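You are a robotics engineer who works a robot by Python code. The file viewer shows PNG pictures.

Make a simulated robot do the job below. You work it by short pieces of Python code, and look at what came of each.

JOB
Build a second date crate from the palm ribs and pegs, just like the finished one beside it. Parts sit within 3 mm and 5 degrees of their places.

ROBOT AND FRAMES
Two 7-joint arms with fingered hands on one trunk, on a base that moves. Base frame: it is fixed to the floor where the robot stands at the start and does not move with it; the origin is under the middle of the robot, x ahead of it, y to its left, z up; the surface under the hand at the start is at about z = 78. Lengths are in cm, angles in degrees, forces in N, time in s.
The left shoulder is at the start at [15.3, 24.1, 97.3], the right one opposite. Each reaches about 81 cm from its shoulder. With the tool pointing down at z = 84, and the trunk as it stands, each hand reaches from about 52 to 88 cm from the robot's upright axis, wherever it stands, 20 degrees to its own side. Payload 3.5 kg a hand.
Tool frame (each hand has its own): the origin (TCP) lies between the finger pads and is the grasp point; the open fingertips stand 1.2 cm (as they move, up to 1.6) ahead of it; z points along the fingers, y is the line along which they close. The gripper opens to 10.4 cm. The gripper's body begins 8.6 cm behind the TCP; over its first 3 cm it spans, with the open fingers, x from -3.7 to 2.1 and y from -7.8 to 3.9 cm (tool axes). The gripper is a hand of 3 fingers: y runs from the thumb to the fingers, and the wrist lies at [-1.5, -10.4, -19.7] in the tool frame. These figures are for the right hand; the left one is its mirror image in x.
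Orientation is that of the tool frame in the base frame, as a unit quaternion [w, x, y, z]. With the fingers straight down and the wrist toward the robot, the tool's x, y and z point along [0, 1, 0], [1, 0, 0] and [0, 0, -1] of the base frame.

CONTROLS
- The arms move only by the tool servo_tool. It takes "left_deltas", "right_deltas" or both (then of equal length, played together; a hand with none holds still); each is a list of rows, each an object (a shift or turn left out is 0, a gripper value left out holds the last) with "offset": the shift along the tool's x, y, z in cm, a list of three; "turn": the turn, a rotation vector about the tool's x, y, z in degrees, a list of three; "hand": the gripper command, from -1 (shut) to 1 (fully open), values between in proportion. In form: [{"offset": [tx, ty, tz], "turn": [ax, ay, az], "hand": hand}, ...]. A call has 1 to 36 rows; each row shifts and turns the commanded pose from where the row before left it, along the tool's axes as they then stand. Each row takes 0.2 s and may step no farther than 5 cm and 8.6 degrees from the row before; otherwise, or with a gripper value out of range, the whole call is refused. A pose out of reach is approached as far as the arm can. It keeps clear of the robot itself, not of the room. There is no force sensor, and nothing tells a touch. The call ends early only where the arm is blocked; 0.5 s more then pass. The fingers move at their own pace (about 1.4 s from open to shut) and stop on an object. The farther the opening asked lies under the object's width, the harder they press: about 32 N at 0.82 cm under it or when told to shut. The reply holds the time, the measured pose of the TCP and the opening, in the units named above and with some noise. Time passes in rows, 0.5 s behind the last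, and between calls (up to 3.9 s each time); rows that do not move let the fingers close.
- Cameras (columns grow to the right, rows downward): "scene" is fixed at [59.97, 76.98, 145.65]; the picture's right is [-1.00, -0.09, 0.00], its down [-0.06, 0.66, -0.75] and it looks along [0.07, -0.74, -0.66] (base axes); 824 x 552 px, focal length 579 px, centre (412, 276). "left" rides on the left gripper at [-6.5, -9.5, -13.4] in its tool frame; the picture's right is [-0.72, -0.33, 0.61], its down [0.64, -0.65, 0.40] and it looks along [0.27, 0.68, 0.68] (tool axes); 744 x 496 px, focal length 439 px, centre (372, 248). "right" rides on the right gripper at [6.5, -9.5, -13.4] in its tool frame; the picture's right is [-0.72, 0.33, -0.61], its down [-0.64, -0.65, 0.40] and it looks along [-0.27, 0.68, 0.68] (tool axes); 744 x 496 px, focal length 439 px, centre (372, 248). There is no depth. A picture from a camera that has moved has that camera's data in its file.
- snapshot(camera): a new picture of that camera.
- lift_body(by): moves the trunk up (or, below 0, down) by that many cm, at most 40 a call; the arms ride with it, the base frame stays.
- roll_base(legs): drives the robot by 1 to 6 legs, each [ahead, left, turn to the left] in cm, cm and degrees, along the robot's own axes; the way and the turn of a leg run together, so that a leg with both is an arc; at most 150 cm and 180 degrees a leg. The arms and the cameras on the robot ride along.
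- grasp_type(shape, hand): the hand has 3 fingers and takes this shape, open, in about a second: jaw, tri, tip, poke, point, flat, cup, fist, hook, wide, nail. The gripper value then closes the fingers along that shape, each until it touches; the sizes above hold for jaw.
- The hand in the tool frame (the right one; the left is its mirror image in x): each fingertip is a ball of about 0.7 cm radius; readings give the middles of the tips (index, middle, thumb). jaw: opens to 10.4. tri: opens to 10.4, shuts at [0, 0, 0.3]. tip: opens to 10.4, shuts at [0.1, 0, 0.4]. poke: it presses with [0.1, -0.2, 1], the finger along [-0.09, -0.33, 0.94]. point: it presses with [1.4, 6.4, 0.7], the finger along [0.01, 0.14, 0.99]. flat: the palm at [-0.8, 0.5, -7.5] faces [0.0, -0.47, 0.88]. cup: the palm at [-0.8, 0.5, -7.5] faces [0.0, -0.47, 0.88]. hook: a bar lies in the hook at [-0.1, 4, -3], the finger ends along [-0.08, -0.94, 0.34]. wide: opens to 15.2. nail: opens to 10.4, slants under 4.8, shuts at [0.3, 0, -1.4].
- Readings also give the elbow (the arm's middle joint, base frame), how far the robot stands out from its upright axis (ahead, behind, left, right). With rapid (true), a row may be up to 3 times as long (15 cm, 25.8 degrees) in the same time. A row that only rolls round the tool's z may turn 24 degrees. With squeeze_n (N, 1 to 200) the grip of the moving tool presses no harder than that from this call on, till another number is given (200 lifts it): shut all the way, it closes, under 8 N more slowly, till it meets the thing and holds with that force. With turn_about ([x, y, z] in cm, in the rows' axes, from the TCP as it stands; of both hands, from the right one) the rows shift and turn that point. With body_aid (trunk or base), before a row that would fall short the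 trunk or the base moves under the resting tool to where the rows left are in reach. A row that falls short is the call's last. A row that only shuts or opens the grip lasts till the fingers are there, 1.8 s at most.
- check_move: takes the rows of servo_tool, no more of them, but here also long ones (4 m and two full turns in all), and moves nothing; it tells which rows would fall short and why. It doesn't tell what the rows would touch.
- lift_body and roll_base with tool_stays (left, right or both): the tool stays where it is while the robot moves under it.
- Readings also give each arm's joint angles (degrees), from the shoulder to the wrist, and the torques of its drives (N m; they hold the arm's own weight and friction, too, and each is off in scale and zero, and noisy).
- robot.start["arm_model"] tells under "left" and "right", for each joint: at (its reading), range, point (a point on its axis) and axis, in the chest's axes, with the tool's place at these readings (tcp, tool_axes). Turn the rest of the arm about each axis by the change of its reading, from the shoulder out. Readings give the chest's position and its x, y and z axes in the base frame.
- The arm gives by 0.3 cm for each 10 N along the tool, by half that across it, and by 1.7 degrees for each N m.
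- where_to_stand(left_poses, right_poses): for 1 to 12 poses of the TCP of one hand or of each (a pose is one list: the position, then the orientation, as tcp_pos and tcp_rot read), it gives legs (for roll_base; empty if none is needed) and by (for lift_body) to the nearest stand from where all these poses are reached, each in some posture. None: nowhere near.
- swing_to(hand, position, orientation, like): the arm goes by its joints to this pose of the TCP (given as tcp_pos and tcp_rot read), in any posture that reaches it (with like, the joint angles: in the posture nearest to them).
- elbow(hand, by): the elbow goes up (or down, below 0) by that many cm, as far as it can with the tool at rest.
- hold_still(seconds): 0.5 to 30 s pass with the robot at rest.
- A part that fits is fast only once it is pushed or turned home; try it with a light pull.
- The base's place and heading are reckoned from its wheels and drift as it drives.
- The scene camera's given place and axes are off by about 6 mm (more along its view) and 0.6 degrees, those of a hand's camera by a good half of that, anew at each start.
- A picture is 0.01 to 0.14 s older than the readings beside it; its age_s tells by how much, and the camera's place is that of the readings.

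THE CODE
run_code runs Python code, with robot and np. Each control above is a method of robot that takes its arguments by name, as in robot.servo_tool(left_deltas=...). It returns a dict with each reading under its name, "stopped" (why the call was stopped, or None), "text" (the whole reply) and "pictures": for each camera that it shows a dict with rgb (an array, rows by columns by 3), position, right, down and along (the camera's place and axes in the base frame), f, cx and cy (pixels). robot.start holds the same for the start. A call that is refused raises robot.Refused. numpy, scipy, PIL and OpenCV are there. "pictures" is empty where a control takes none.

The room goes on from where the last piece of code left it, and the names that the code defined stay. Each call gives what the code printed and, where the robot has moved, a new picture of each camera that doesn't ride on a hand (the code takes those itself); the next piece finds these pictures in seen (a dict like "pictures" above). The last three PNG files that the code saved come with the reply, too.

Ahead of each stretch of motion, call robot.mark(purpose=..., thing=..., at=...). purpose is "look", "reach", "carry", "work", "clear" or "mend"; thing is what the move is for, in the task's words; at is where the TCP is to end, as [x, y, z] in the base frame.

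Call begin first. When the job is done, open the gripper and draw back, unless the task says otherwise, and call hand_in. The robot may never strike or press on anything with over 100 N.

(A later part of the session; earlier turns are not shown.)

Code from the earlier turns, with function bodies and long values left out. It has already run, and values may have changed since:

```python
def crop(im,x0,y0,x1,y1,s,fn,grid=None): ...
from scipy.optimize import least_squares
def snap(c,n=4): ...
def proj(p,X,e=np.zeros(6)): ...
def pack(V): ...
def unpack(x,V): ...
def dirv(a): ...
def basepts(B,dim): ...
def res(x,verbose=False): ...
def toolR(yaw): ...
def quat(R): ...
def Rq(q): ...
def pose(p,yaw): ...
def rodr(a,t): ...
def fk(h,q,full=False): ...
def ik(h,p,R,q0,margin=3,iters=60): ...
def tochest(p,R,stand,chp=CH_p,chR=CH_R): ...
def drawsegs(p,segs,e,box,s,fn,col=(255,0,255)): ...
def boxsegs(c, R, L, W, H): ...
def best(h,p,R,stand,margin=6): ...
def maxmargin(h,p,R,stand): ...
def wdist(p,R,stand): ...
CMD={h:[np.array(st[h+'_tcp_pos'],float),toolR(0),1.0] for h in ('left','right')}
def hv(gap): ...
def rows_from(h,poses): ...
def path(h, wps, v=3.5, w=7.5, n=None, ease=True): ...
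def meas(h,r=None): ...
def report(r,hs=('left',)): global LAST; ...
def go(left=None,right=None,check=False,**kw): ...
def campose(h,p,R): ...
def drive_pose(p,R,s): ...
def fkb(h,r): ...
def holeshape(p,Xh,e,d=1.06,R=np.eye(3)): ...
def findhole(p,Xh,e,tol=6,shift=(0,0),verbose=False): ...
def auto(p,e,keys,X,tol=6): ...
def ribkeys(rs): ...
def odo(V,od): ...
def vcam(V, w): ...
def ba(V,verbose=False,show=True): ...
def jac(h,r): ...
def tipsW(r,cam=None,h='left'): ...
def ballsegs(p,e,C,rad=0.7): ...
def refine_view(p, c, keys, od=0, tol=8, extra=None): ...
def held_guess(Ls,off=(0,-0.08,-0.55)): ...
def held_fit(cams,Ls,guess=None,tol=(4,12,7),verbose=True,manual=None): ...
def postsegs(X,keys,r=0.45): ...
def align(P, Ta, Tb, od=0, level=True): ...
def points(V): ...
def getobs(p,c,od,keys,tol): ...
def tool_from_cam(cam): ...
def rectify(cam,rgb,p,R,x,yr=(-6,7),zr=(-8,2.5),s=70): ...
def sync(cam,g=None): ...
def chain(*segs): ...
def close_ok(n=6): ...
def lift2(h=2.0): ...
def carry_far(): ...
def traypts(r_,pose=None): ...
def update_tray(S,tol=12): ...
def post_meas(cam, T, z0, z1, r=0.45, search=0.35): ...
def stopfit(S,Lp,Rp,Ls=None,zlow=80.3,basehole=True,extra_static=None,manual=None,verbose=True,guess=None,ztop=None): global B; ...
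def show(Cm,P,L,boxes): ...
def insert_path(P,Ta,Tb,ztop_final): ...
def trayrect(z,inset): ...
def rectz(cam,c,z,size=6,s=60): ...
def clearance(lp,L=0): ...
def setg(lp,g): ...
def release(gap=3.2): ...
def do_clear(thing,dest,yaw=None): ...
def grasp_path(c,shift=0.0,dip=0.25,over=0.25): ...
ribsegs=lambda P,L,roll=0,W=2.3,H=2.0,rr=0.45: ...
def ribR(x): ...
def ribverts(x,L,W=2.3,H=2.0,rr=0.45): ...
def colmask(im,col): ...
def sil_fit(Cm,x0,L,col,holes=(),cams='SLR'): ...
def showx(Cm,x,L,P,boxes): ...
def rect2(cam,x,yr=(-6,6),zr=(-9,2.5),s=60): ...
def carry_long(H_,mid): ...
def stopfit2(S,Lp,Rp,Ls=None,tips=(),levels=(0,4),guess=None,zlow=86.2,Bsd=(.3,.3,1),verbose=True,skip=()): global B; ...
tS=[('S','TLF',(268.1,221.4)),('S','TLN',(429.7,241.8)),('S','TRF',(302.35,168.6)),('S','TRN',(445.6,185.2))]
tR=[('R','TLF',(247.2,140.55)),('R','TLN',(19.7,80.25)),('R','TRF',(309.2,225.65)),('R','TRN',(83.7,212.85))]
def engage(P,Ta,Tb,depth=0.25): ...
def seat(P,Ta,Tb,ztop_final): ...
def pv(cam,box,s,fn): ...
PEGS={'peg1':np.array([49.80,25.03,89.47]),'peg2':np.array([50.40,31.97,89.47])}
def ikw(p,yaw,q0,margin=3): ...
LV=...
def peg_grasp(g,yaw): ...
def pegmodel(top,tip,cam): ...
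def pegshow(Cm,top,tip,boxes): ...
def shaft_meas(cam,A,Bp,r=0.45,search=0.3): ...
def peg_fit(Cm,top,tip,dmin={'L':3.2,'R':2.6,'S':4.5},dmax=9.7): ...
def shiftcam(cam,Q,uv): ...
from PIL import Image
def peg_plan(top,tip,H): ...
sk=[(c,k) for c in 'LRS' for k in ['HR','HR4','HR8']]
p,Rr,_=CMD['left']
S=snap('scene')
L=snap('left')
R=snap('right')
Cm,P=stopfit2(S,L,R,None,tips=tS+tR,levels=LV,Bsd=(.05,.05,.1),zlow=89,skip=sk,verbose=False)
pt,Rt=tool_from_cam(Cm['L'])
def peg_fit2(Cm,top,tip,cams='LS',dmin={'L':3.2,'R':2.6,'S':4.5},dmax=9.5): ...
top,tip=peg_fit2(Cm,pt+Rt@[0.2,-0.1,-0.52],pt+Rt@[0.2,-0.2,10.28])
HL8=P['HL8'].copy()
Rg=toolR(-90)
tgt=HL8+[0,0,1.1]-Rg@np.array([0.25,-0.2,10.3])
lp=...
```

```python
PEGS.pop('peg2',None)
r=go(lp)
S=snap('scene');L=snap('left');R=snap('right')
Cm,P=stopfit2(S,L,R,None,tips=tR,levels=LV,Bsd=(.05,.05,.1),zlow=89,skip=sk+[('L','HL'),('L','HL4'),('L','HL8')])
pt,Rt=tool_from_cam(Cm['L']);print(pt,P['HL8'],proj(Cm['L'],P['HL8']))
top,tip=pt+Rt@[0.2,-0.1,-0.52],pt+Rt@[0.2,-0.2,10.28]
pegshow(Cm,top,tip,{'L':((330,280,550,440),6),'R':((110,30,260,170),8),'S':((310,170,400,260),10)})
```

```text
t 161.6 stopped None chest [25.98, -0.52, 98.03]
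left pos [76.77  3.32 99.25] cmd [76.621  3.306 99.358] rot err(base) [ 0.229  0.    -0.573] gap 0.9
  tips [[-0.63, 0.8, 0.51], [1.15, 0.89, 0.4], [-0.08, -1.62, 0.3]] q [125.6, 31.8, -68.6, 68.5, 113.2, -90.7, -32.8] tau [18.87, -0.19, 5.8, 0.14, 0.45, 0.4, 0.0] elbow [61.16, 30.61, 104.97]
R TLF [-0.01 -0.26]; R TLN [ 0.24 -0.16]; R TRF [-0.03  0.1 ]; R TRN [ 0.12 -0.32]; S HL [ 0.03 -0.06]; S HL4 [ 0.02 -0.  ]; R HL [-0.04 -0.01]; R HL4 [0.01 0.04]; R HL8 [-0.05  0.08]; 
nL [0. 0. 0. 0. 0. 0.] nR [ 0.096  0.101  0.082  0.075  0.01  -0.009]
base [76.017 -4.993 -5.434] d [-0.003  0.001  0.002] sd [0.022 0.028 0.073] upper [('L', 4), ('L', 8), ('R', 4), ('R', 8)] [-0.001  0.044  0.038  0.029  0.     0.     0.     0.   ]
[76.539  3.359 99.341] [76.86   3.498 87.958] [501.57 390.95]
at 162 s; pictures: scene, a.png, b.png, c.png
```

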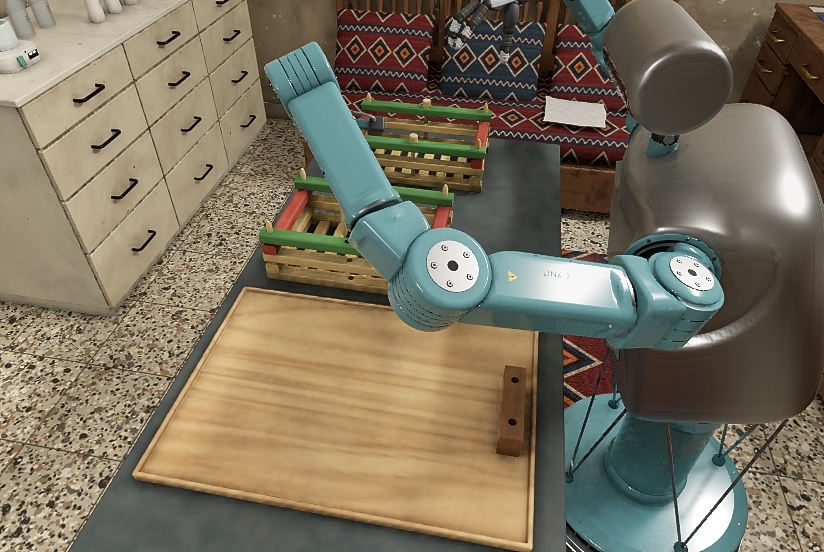

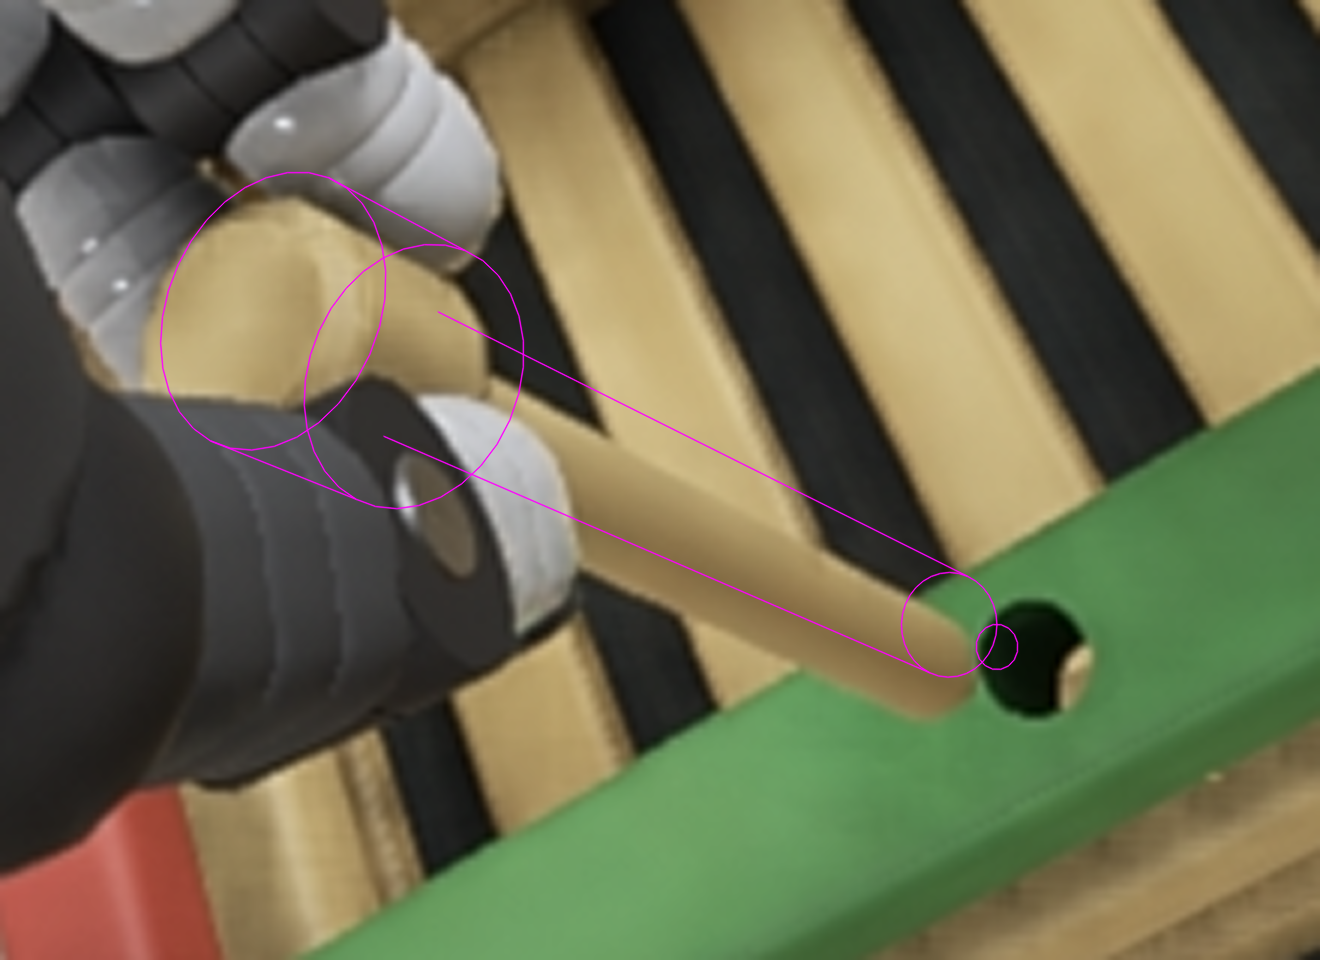

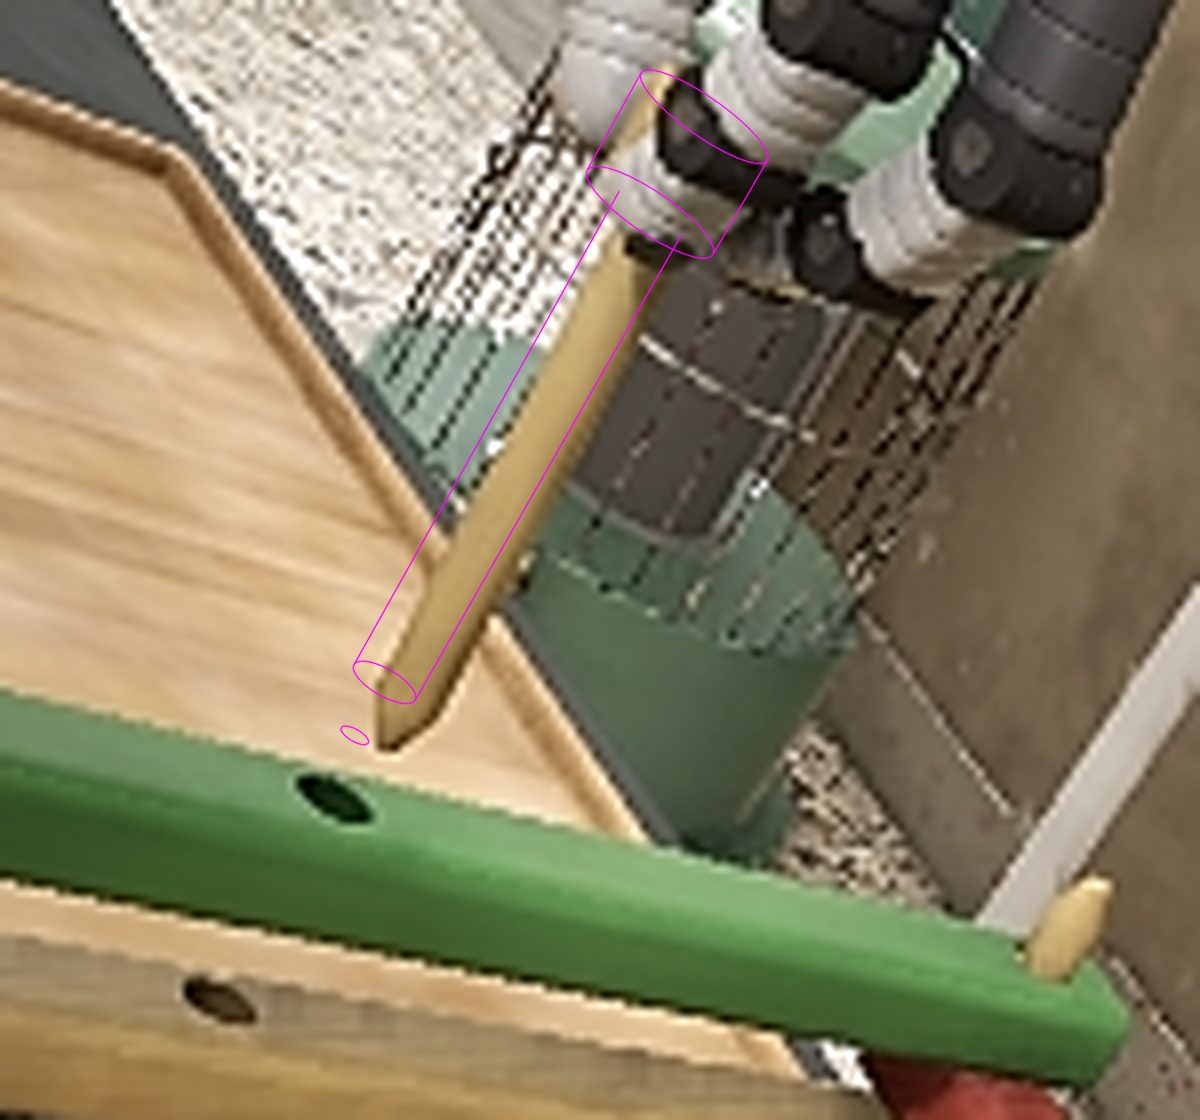

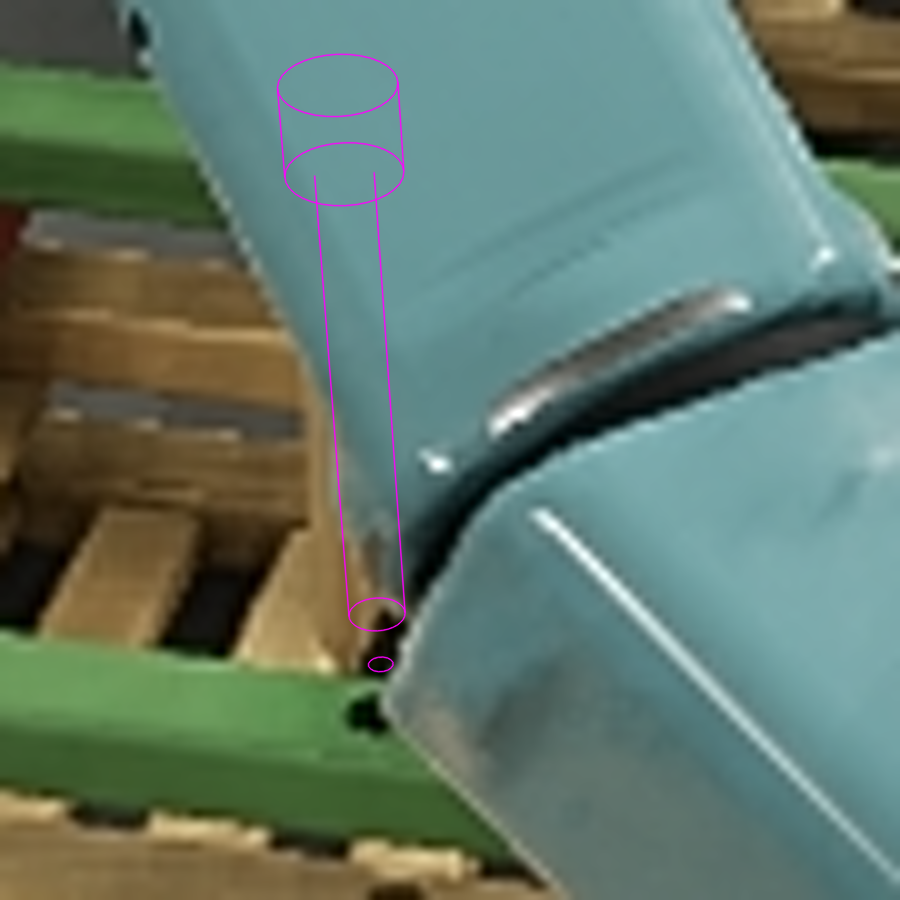

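```python
HL8=P['HL8']
Cm['L']=shiftcam(Cm['L'],HL8,np.array([502.3,389.3]))
pt,Rt=tool_from_cam(Cm['L'])
top,tip=pt+Rt@[0.3,-0.3,-0.55],pt+Rt@[0.75,-0.25,10.27]
top,tip=peg_fit2(Cm,top,tip,cams='LR',dmin={'L':3.2,'R':3.0})
print(pt,Rt.T@(top-pt),Rt.T@(tip-pt),'tip-H',tip-HL8,'top-H',top-HL8)
pegshow(Cm,top,tip,{'L':((330,280,550,440),6),'R':((110,30,260,170),8),'S':((310,170,400,260),10)})
```

```text
[('L', np.float64(4.0), np.float64(0.9), 0.3), ('L', np.float64(5.6), np.float64(0.94), -0.5), ('L', np.float64(7.1), np.float64(0.91), 0.1), ('L', np.float64(8.7), np.float64(0.96), 0.1), ('R', np.float64(3.8), np.float64(0.82), 1.2), ('R', np.float64(5.4), np.float64(0.84), -1.1), ('R', np.float64(7.1), np.float64(0.84), -1.4), ('R', np.float64(8.7), np.float64(0.92), 1.3)]
sd [0.085 0.119 0.066 0.094]
[76.624  3.412 99.343] [ 0.277 -0.309 -0.55 ] [ 0.685 -0.282 10.27 ] tip-H [0.449 0.243 1.117] top-H [ 0.044  0.218 11.937]
at 162 s; pictures: a.png, b.png, c.png
```

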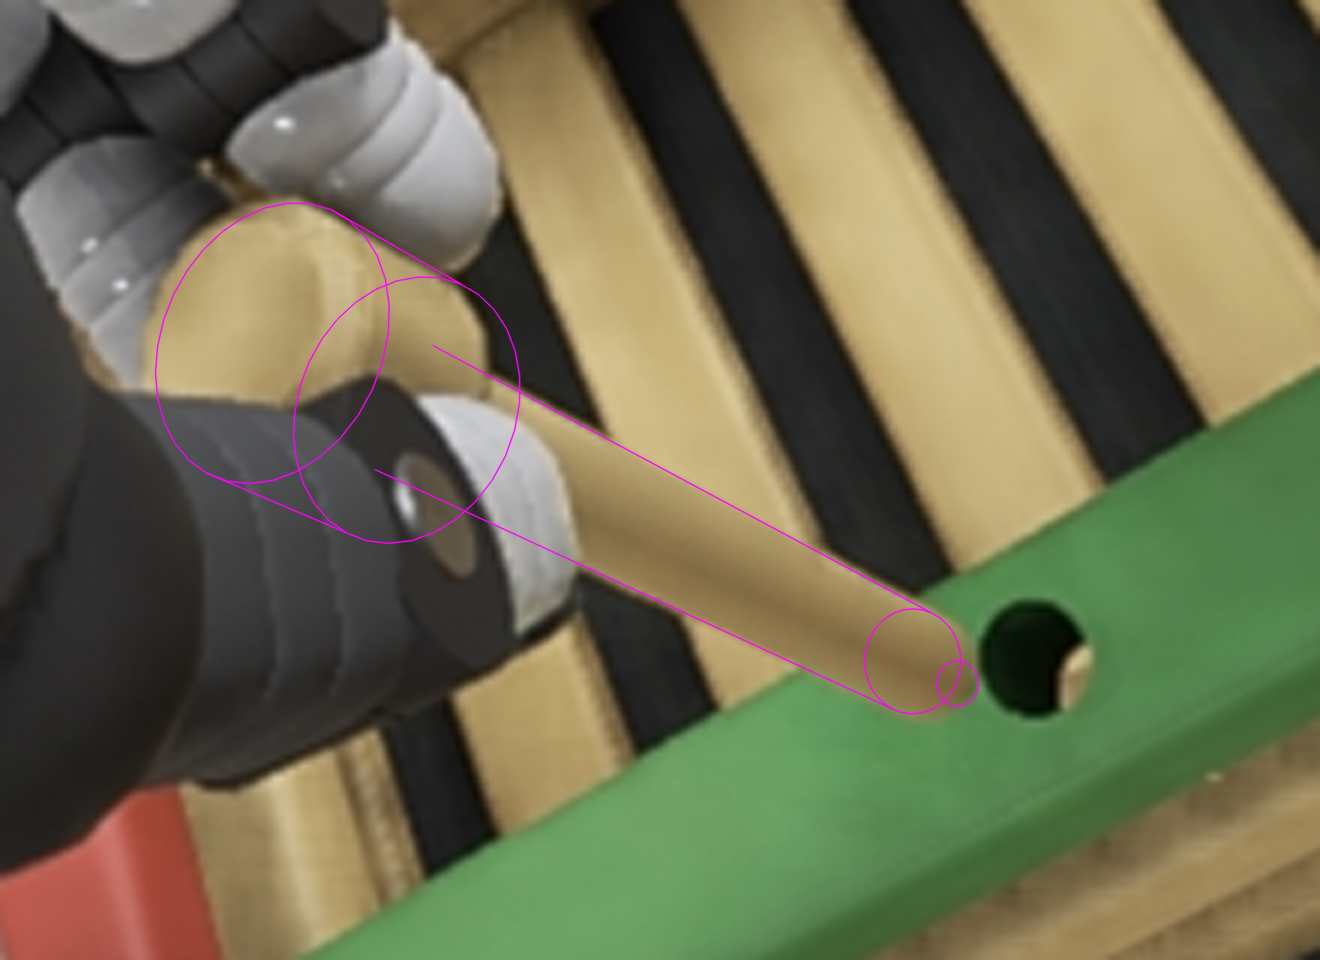

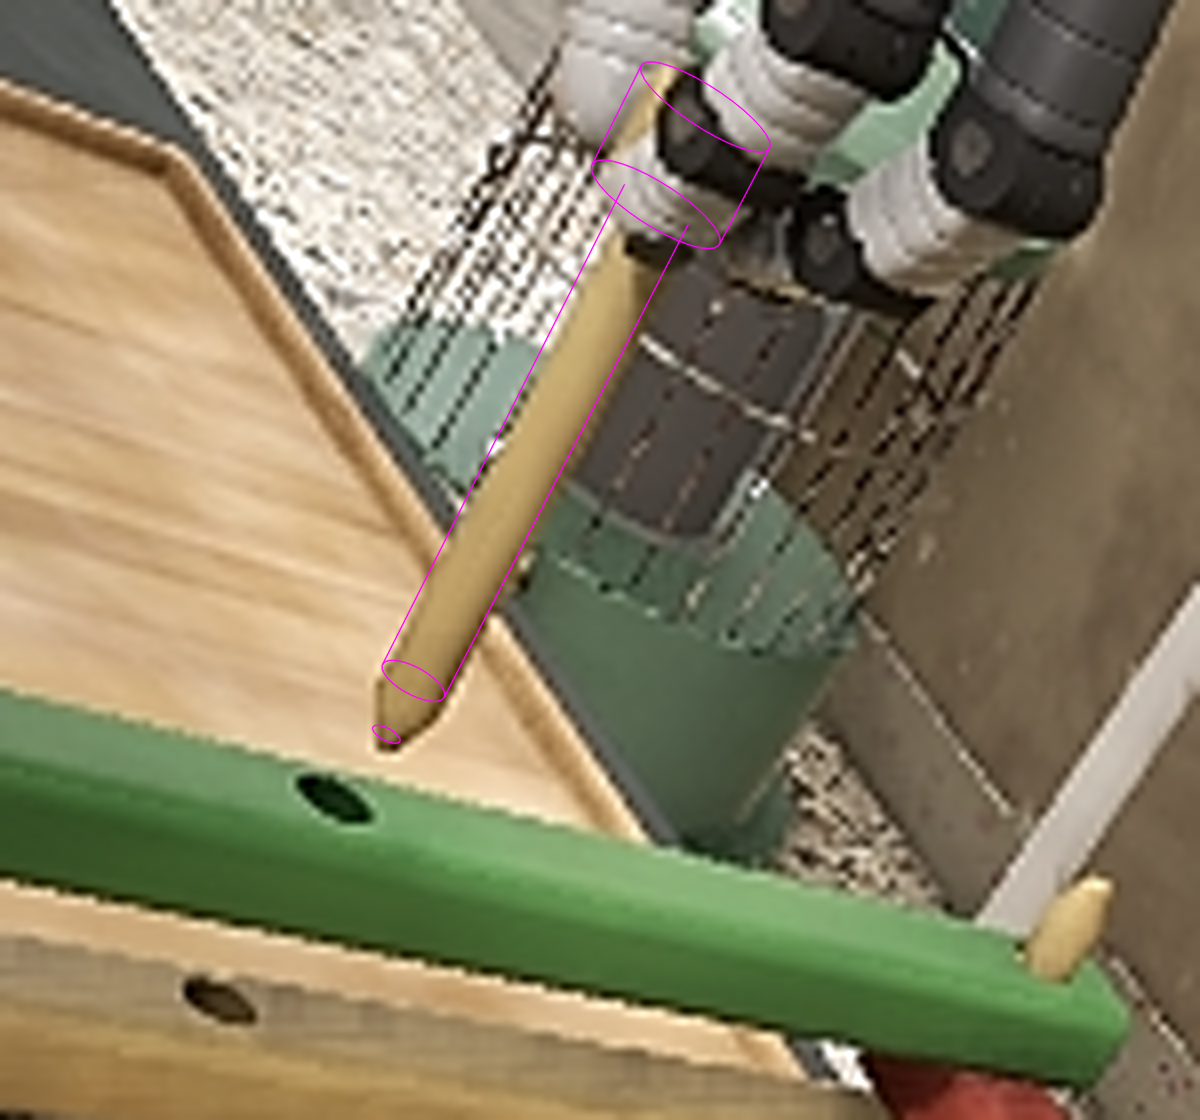

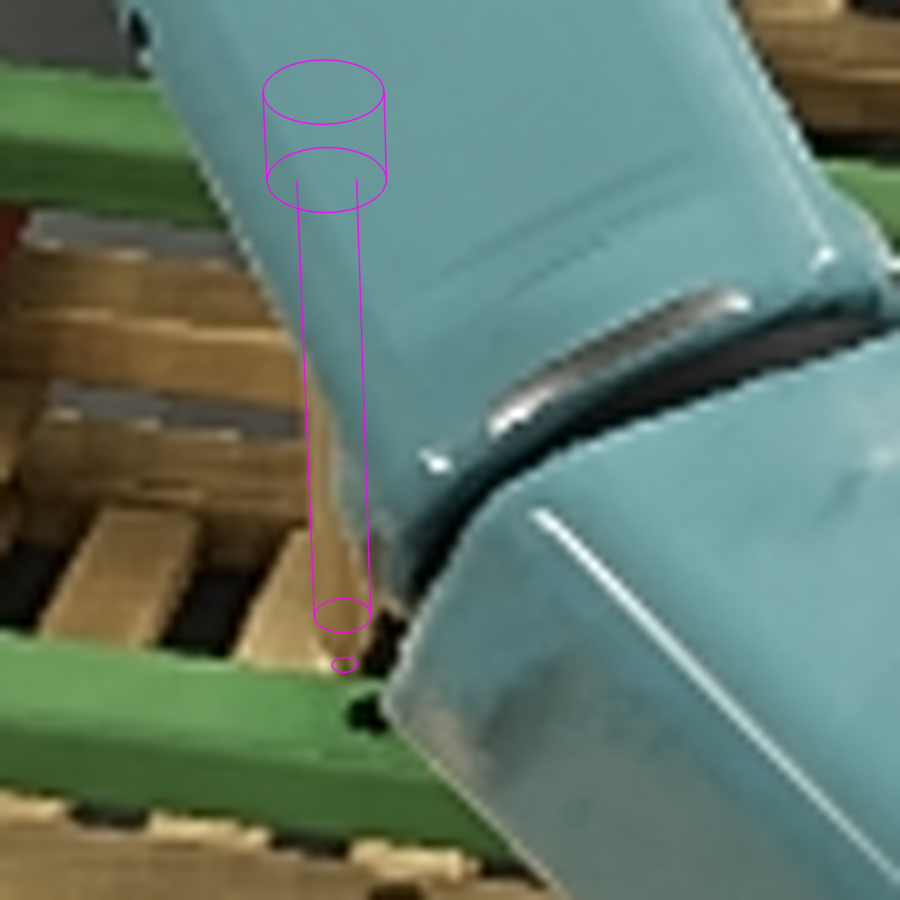

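```python
sync(Cm['L'])
tip2=tip-[0,0,0.1]
at,tt,to=peg_plan(top,tip2,HL8)
q0=at(88.85,0.6);q0=(q0[0]+[0.15,0.08,0],q0[1],q0[2])
lp=[q0,at(88.6),at(88.35),at(88.05),at(87.6),at(87.0),at(86.2),at(85.4),at(84.8)]
for q in lp: print(q[0])
r=go(lp)
S=snap('scene');L=snap('left');R=snap('right')
crop(L['rgb'],300,230,620,470,4,'a.png');crop(R['rgb'],90,70,240,210,7,'b.png')
```

```text
sync dp [ 0.003  0.106 -0.015] dr [ 0.289  0.014 -0.361]
[76.556  3.263 99.232]
[76.56   3.193 98.988]
[76.56   3.193 98.738]
[76.56   3.193 98.438]
[76.56   3.193 97.988]
[76.56   3.193 97.388]
[76.56   3.193 96.588]
[76.56   3.193 95.788]
[76.56   3.193 95.188]
t 163.8 stopped None chest [25.82, -0.5, 98.43]
left pos [76.68  2.97 95.18] cmd [76.56   3.193 95.188] rot err(base) [-0.496  0.154 -0.082] gap 0.89
  tips [[-0.63, 0.8, 0.51], [1.15, 0.89, 0.4], [-0.08, -1.62, 0.3]] q [120.2, 34.0, -69.7, 72.6, 113.2, -86.6, -32.9] tau [19.07, -0.01, 6.06, 0.25, 0.51, 0.39, 0.03] elbow [61.32, 31.37, 102.5]
at 164 s; pictures: scene, a.png, b.png
```

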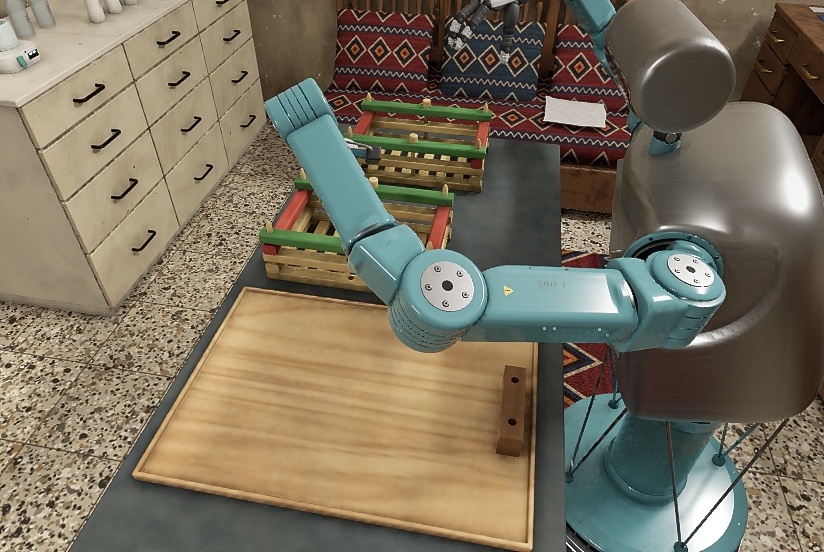

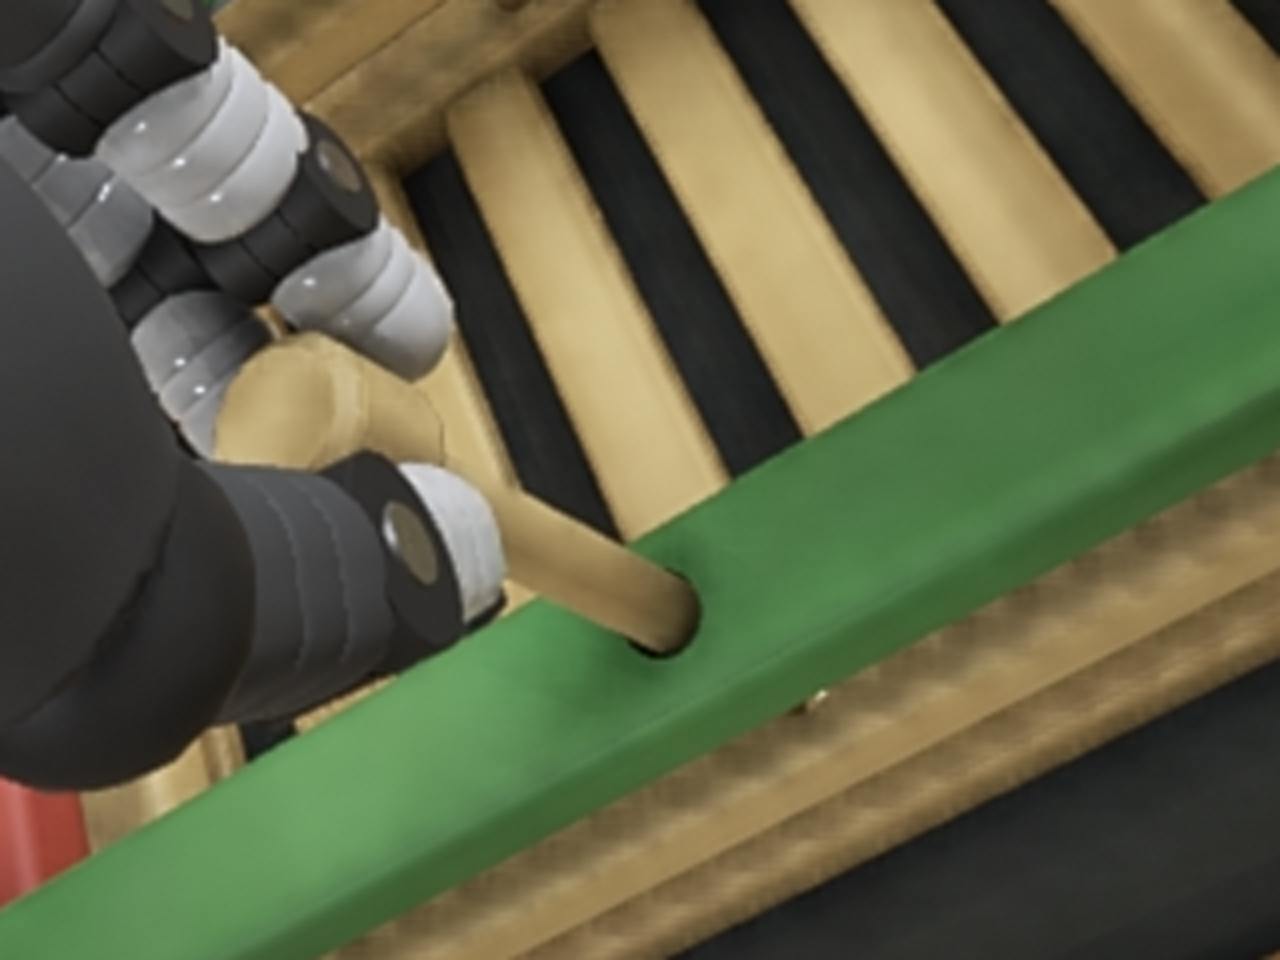

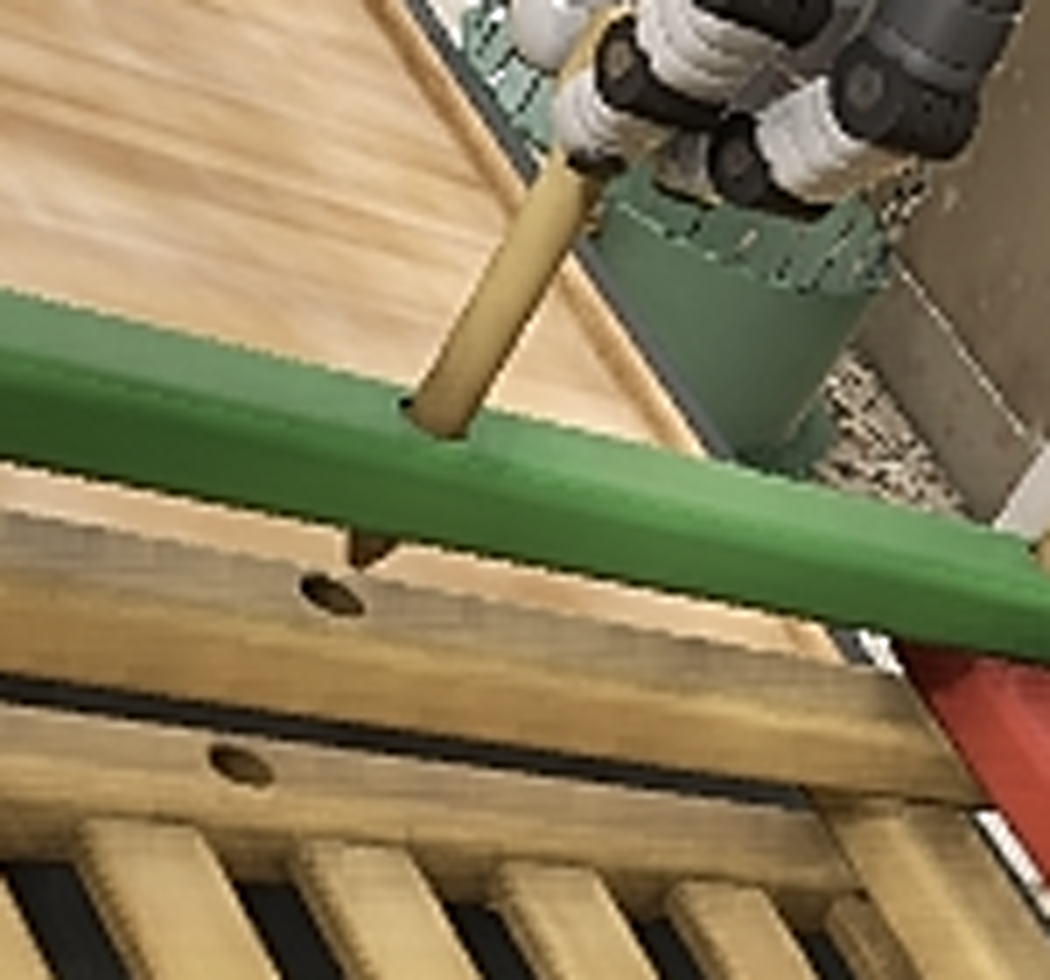

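```python
lp=[at(z) for z in (84.35,83.9,83.3,82.5,81.7,81.0,80.45,80.0,79.55,79.2,78.97)]
r=go(lp)
S=snap('scene');L=snap('left');R=snap('right')
crop(L['rgb'],300,230,620,470,4,'a.png');crop(R['rgb'],90,70,240,210,7,'b.png')
```

```text
t 166.3 stopped None chest [25.83, -0.5, 98.43]
left pos [76.61  2.99 89.42] cmd [76.56   3.193 89.358] rot err(base) [-0.381  0.154 -0.085] gap 0.89
  tips [[-0.63, 0.8, 0.51], [1.09, 1.01, 0.38], [-0.08, -1.62, 0.3]] q [113.0, 36.9, -70.1, 78.6, 110.0, -81.1, -33.7] tau [18.95, 0.39, 6.46, 0.45, 0.53, 0.42, 0.0] elbow [61.39, 32.96, 99.41]
at 166 s; pictures: scene, a.png, b.png
```

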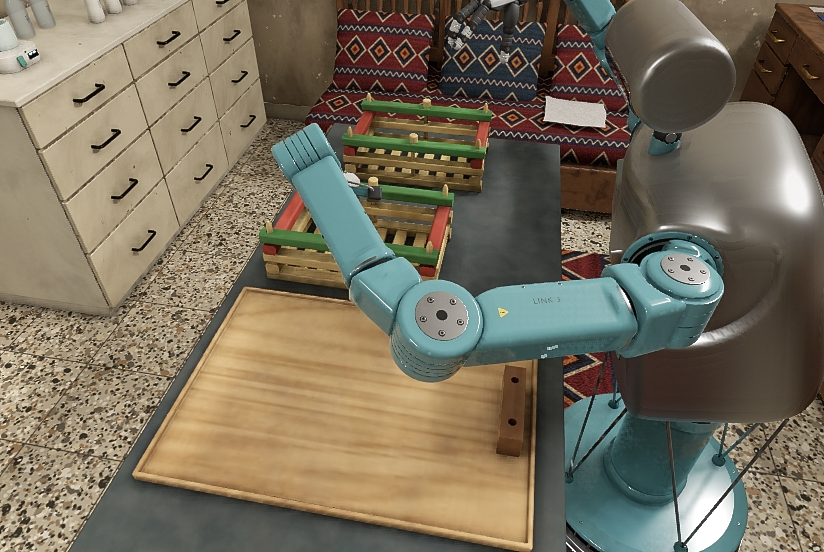

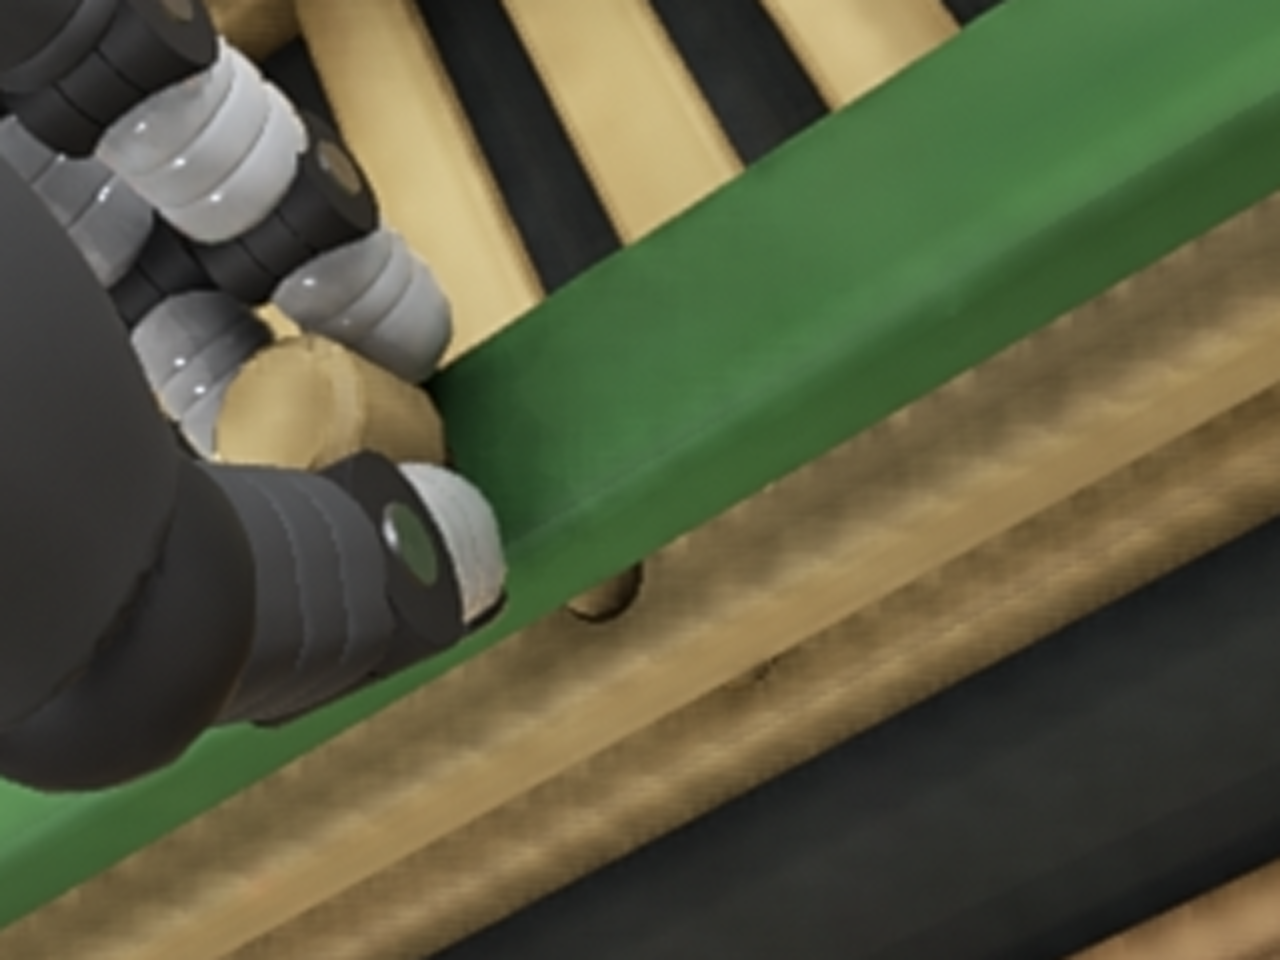

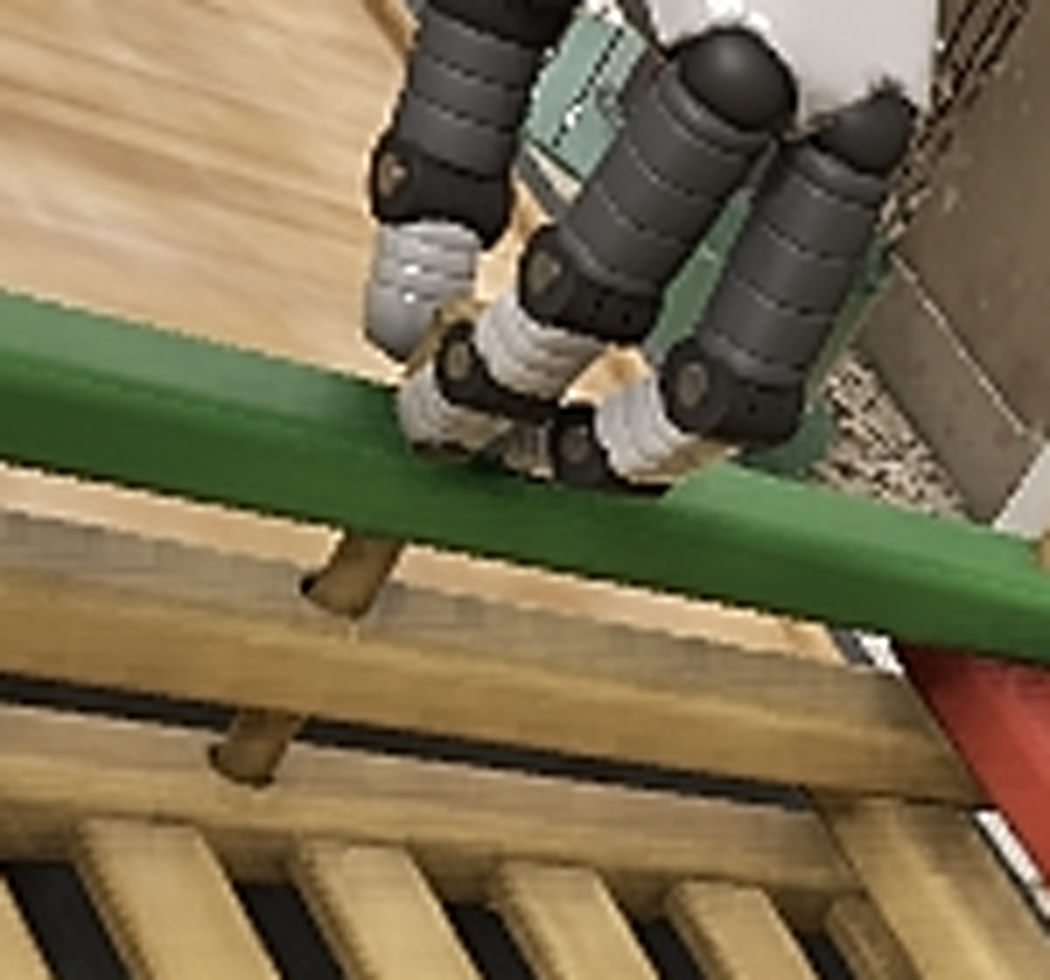

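```python
PEGS['peg2']=HL8+[0,0,1.5]
dest=np.array([64.0,26.0,102.0])
p,Rr,_=CMD['left']
robot.mark(purpose='clear',thing='second peg',at=[float(a) for a in dest])
lp=chain(lambda:release(3.5),lambda:path('left',[(p+[0,0,4],None,None),(dest,-75,1.0)],v=3.5))
clearance(lp);go(lp,check=True)
r=go(lp)
S=snap('scene');L=snap('left');R=snap('right')
crop(S['rgb'],250,85,510,315,5,'a.png');crop(R['rgb'],0,60,390,496,3,'b.png');Image.fromarray(L['rgb']).resize((1488,992)).save('c.png')
```

```text
13 rows; clearance 0.2peg2 0.2peg2 1.4peg2 3.5peg2 5.0peg2 6.3peg2 7.6peg2 9.2peg2 11.3peg2 13.8LN 15.7LN 18.2LN 20.0LN
every row is in reach
left fingertips at the last pose, as now bent (base frame): [[63.7, 24.9, 101.4], [65.4, 25.2, 101.5], [63.7, 27.4, 101.5]]
t 170.5 stopped None chest [25.76, -0.54, 98.48]
left pos [ 64.2   25.89 101.89] cmd [ 64.  26. 102.] rot err(base) [-0.553 -0.188 -0.053] gap 9.95
  tips [[-0.58, 5.85, 0.29], [1.1, 5.89, 0.34], [0.03, -5.95, 0.23]] q [126.9, 76.4, -59.0, 102.6, 124.6, -99.0, -20.6] tau [9.98, -2.17, 5.2, -0.77, 0.28, 0.44, 0.03] elbow [47.45, 48.77, 101.89]
at 171 s; pictures: scene, a.png, b.png, c.png
```

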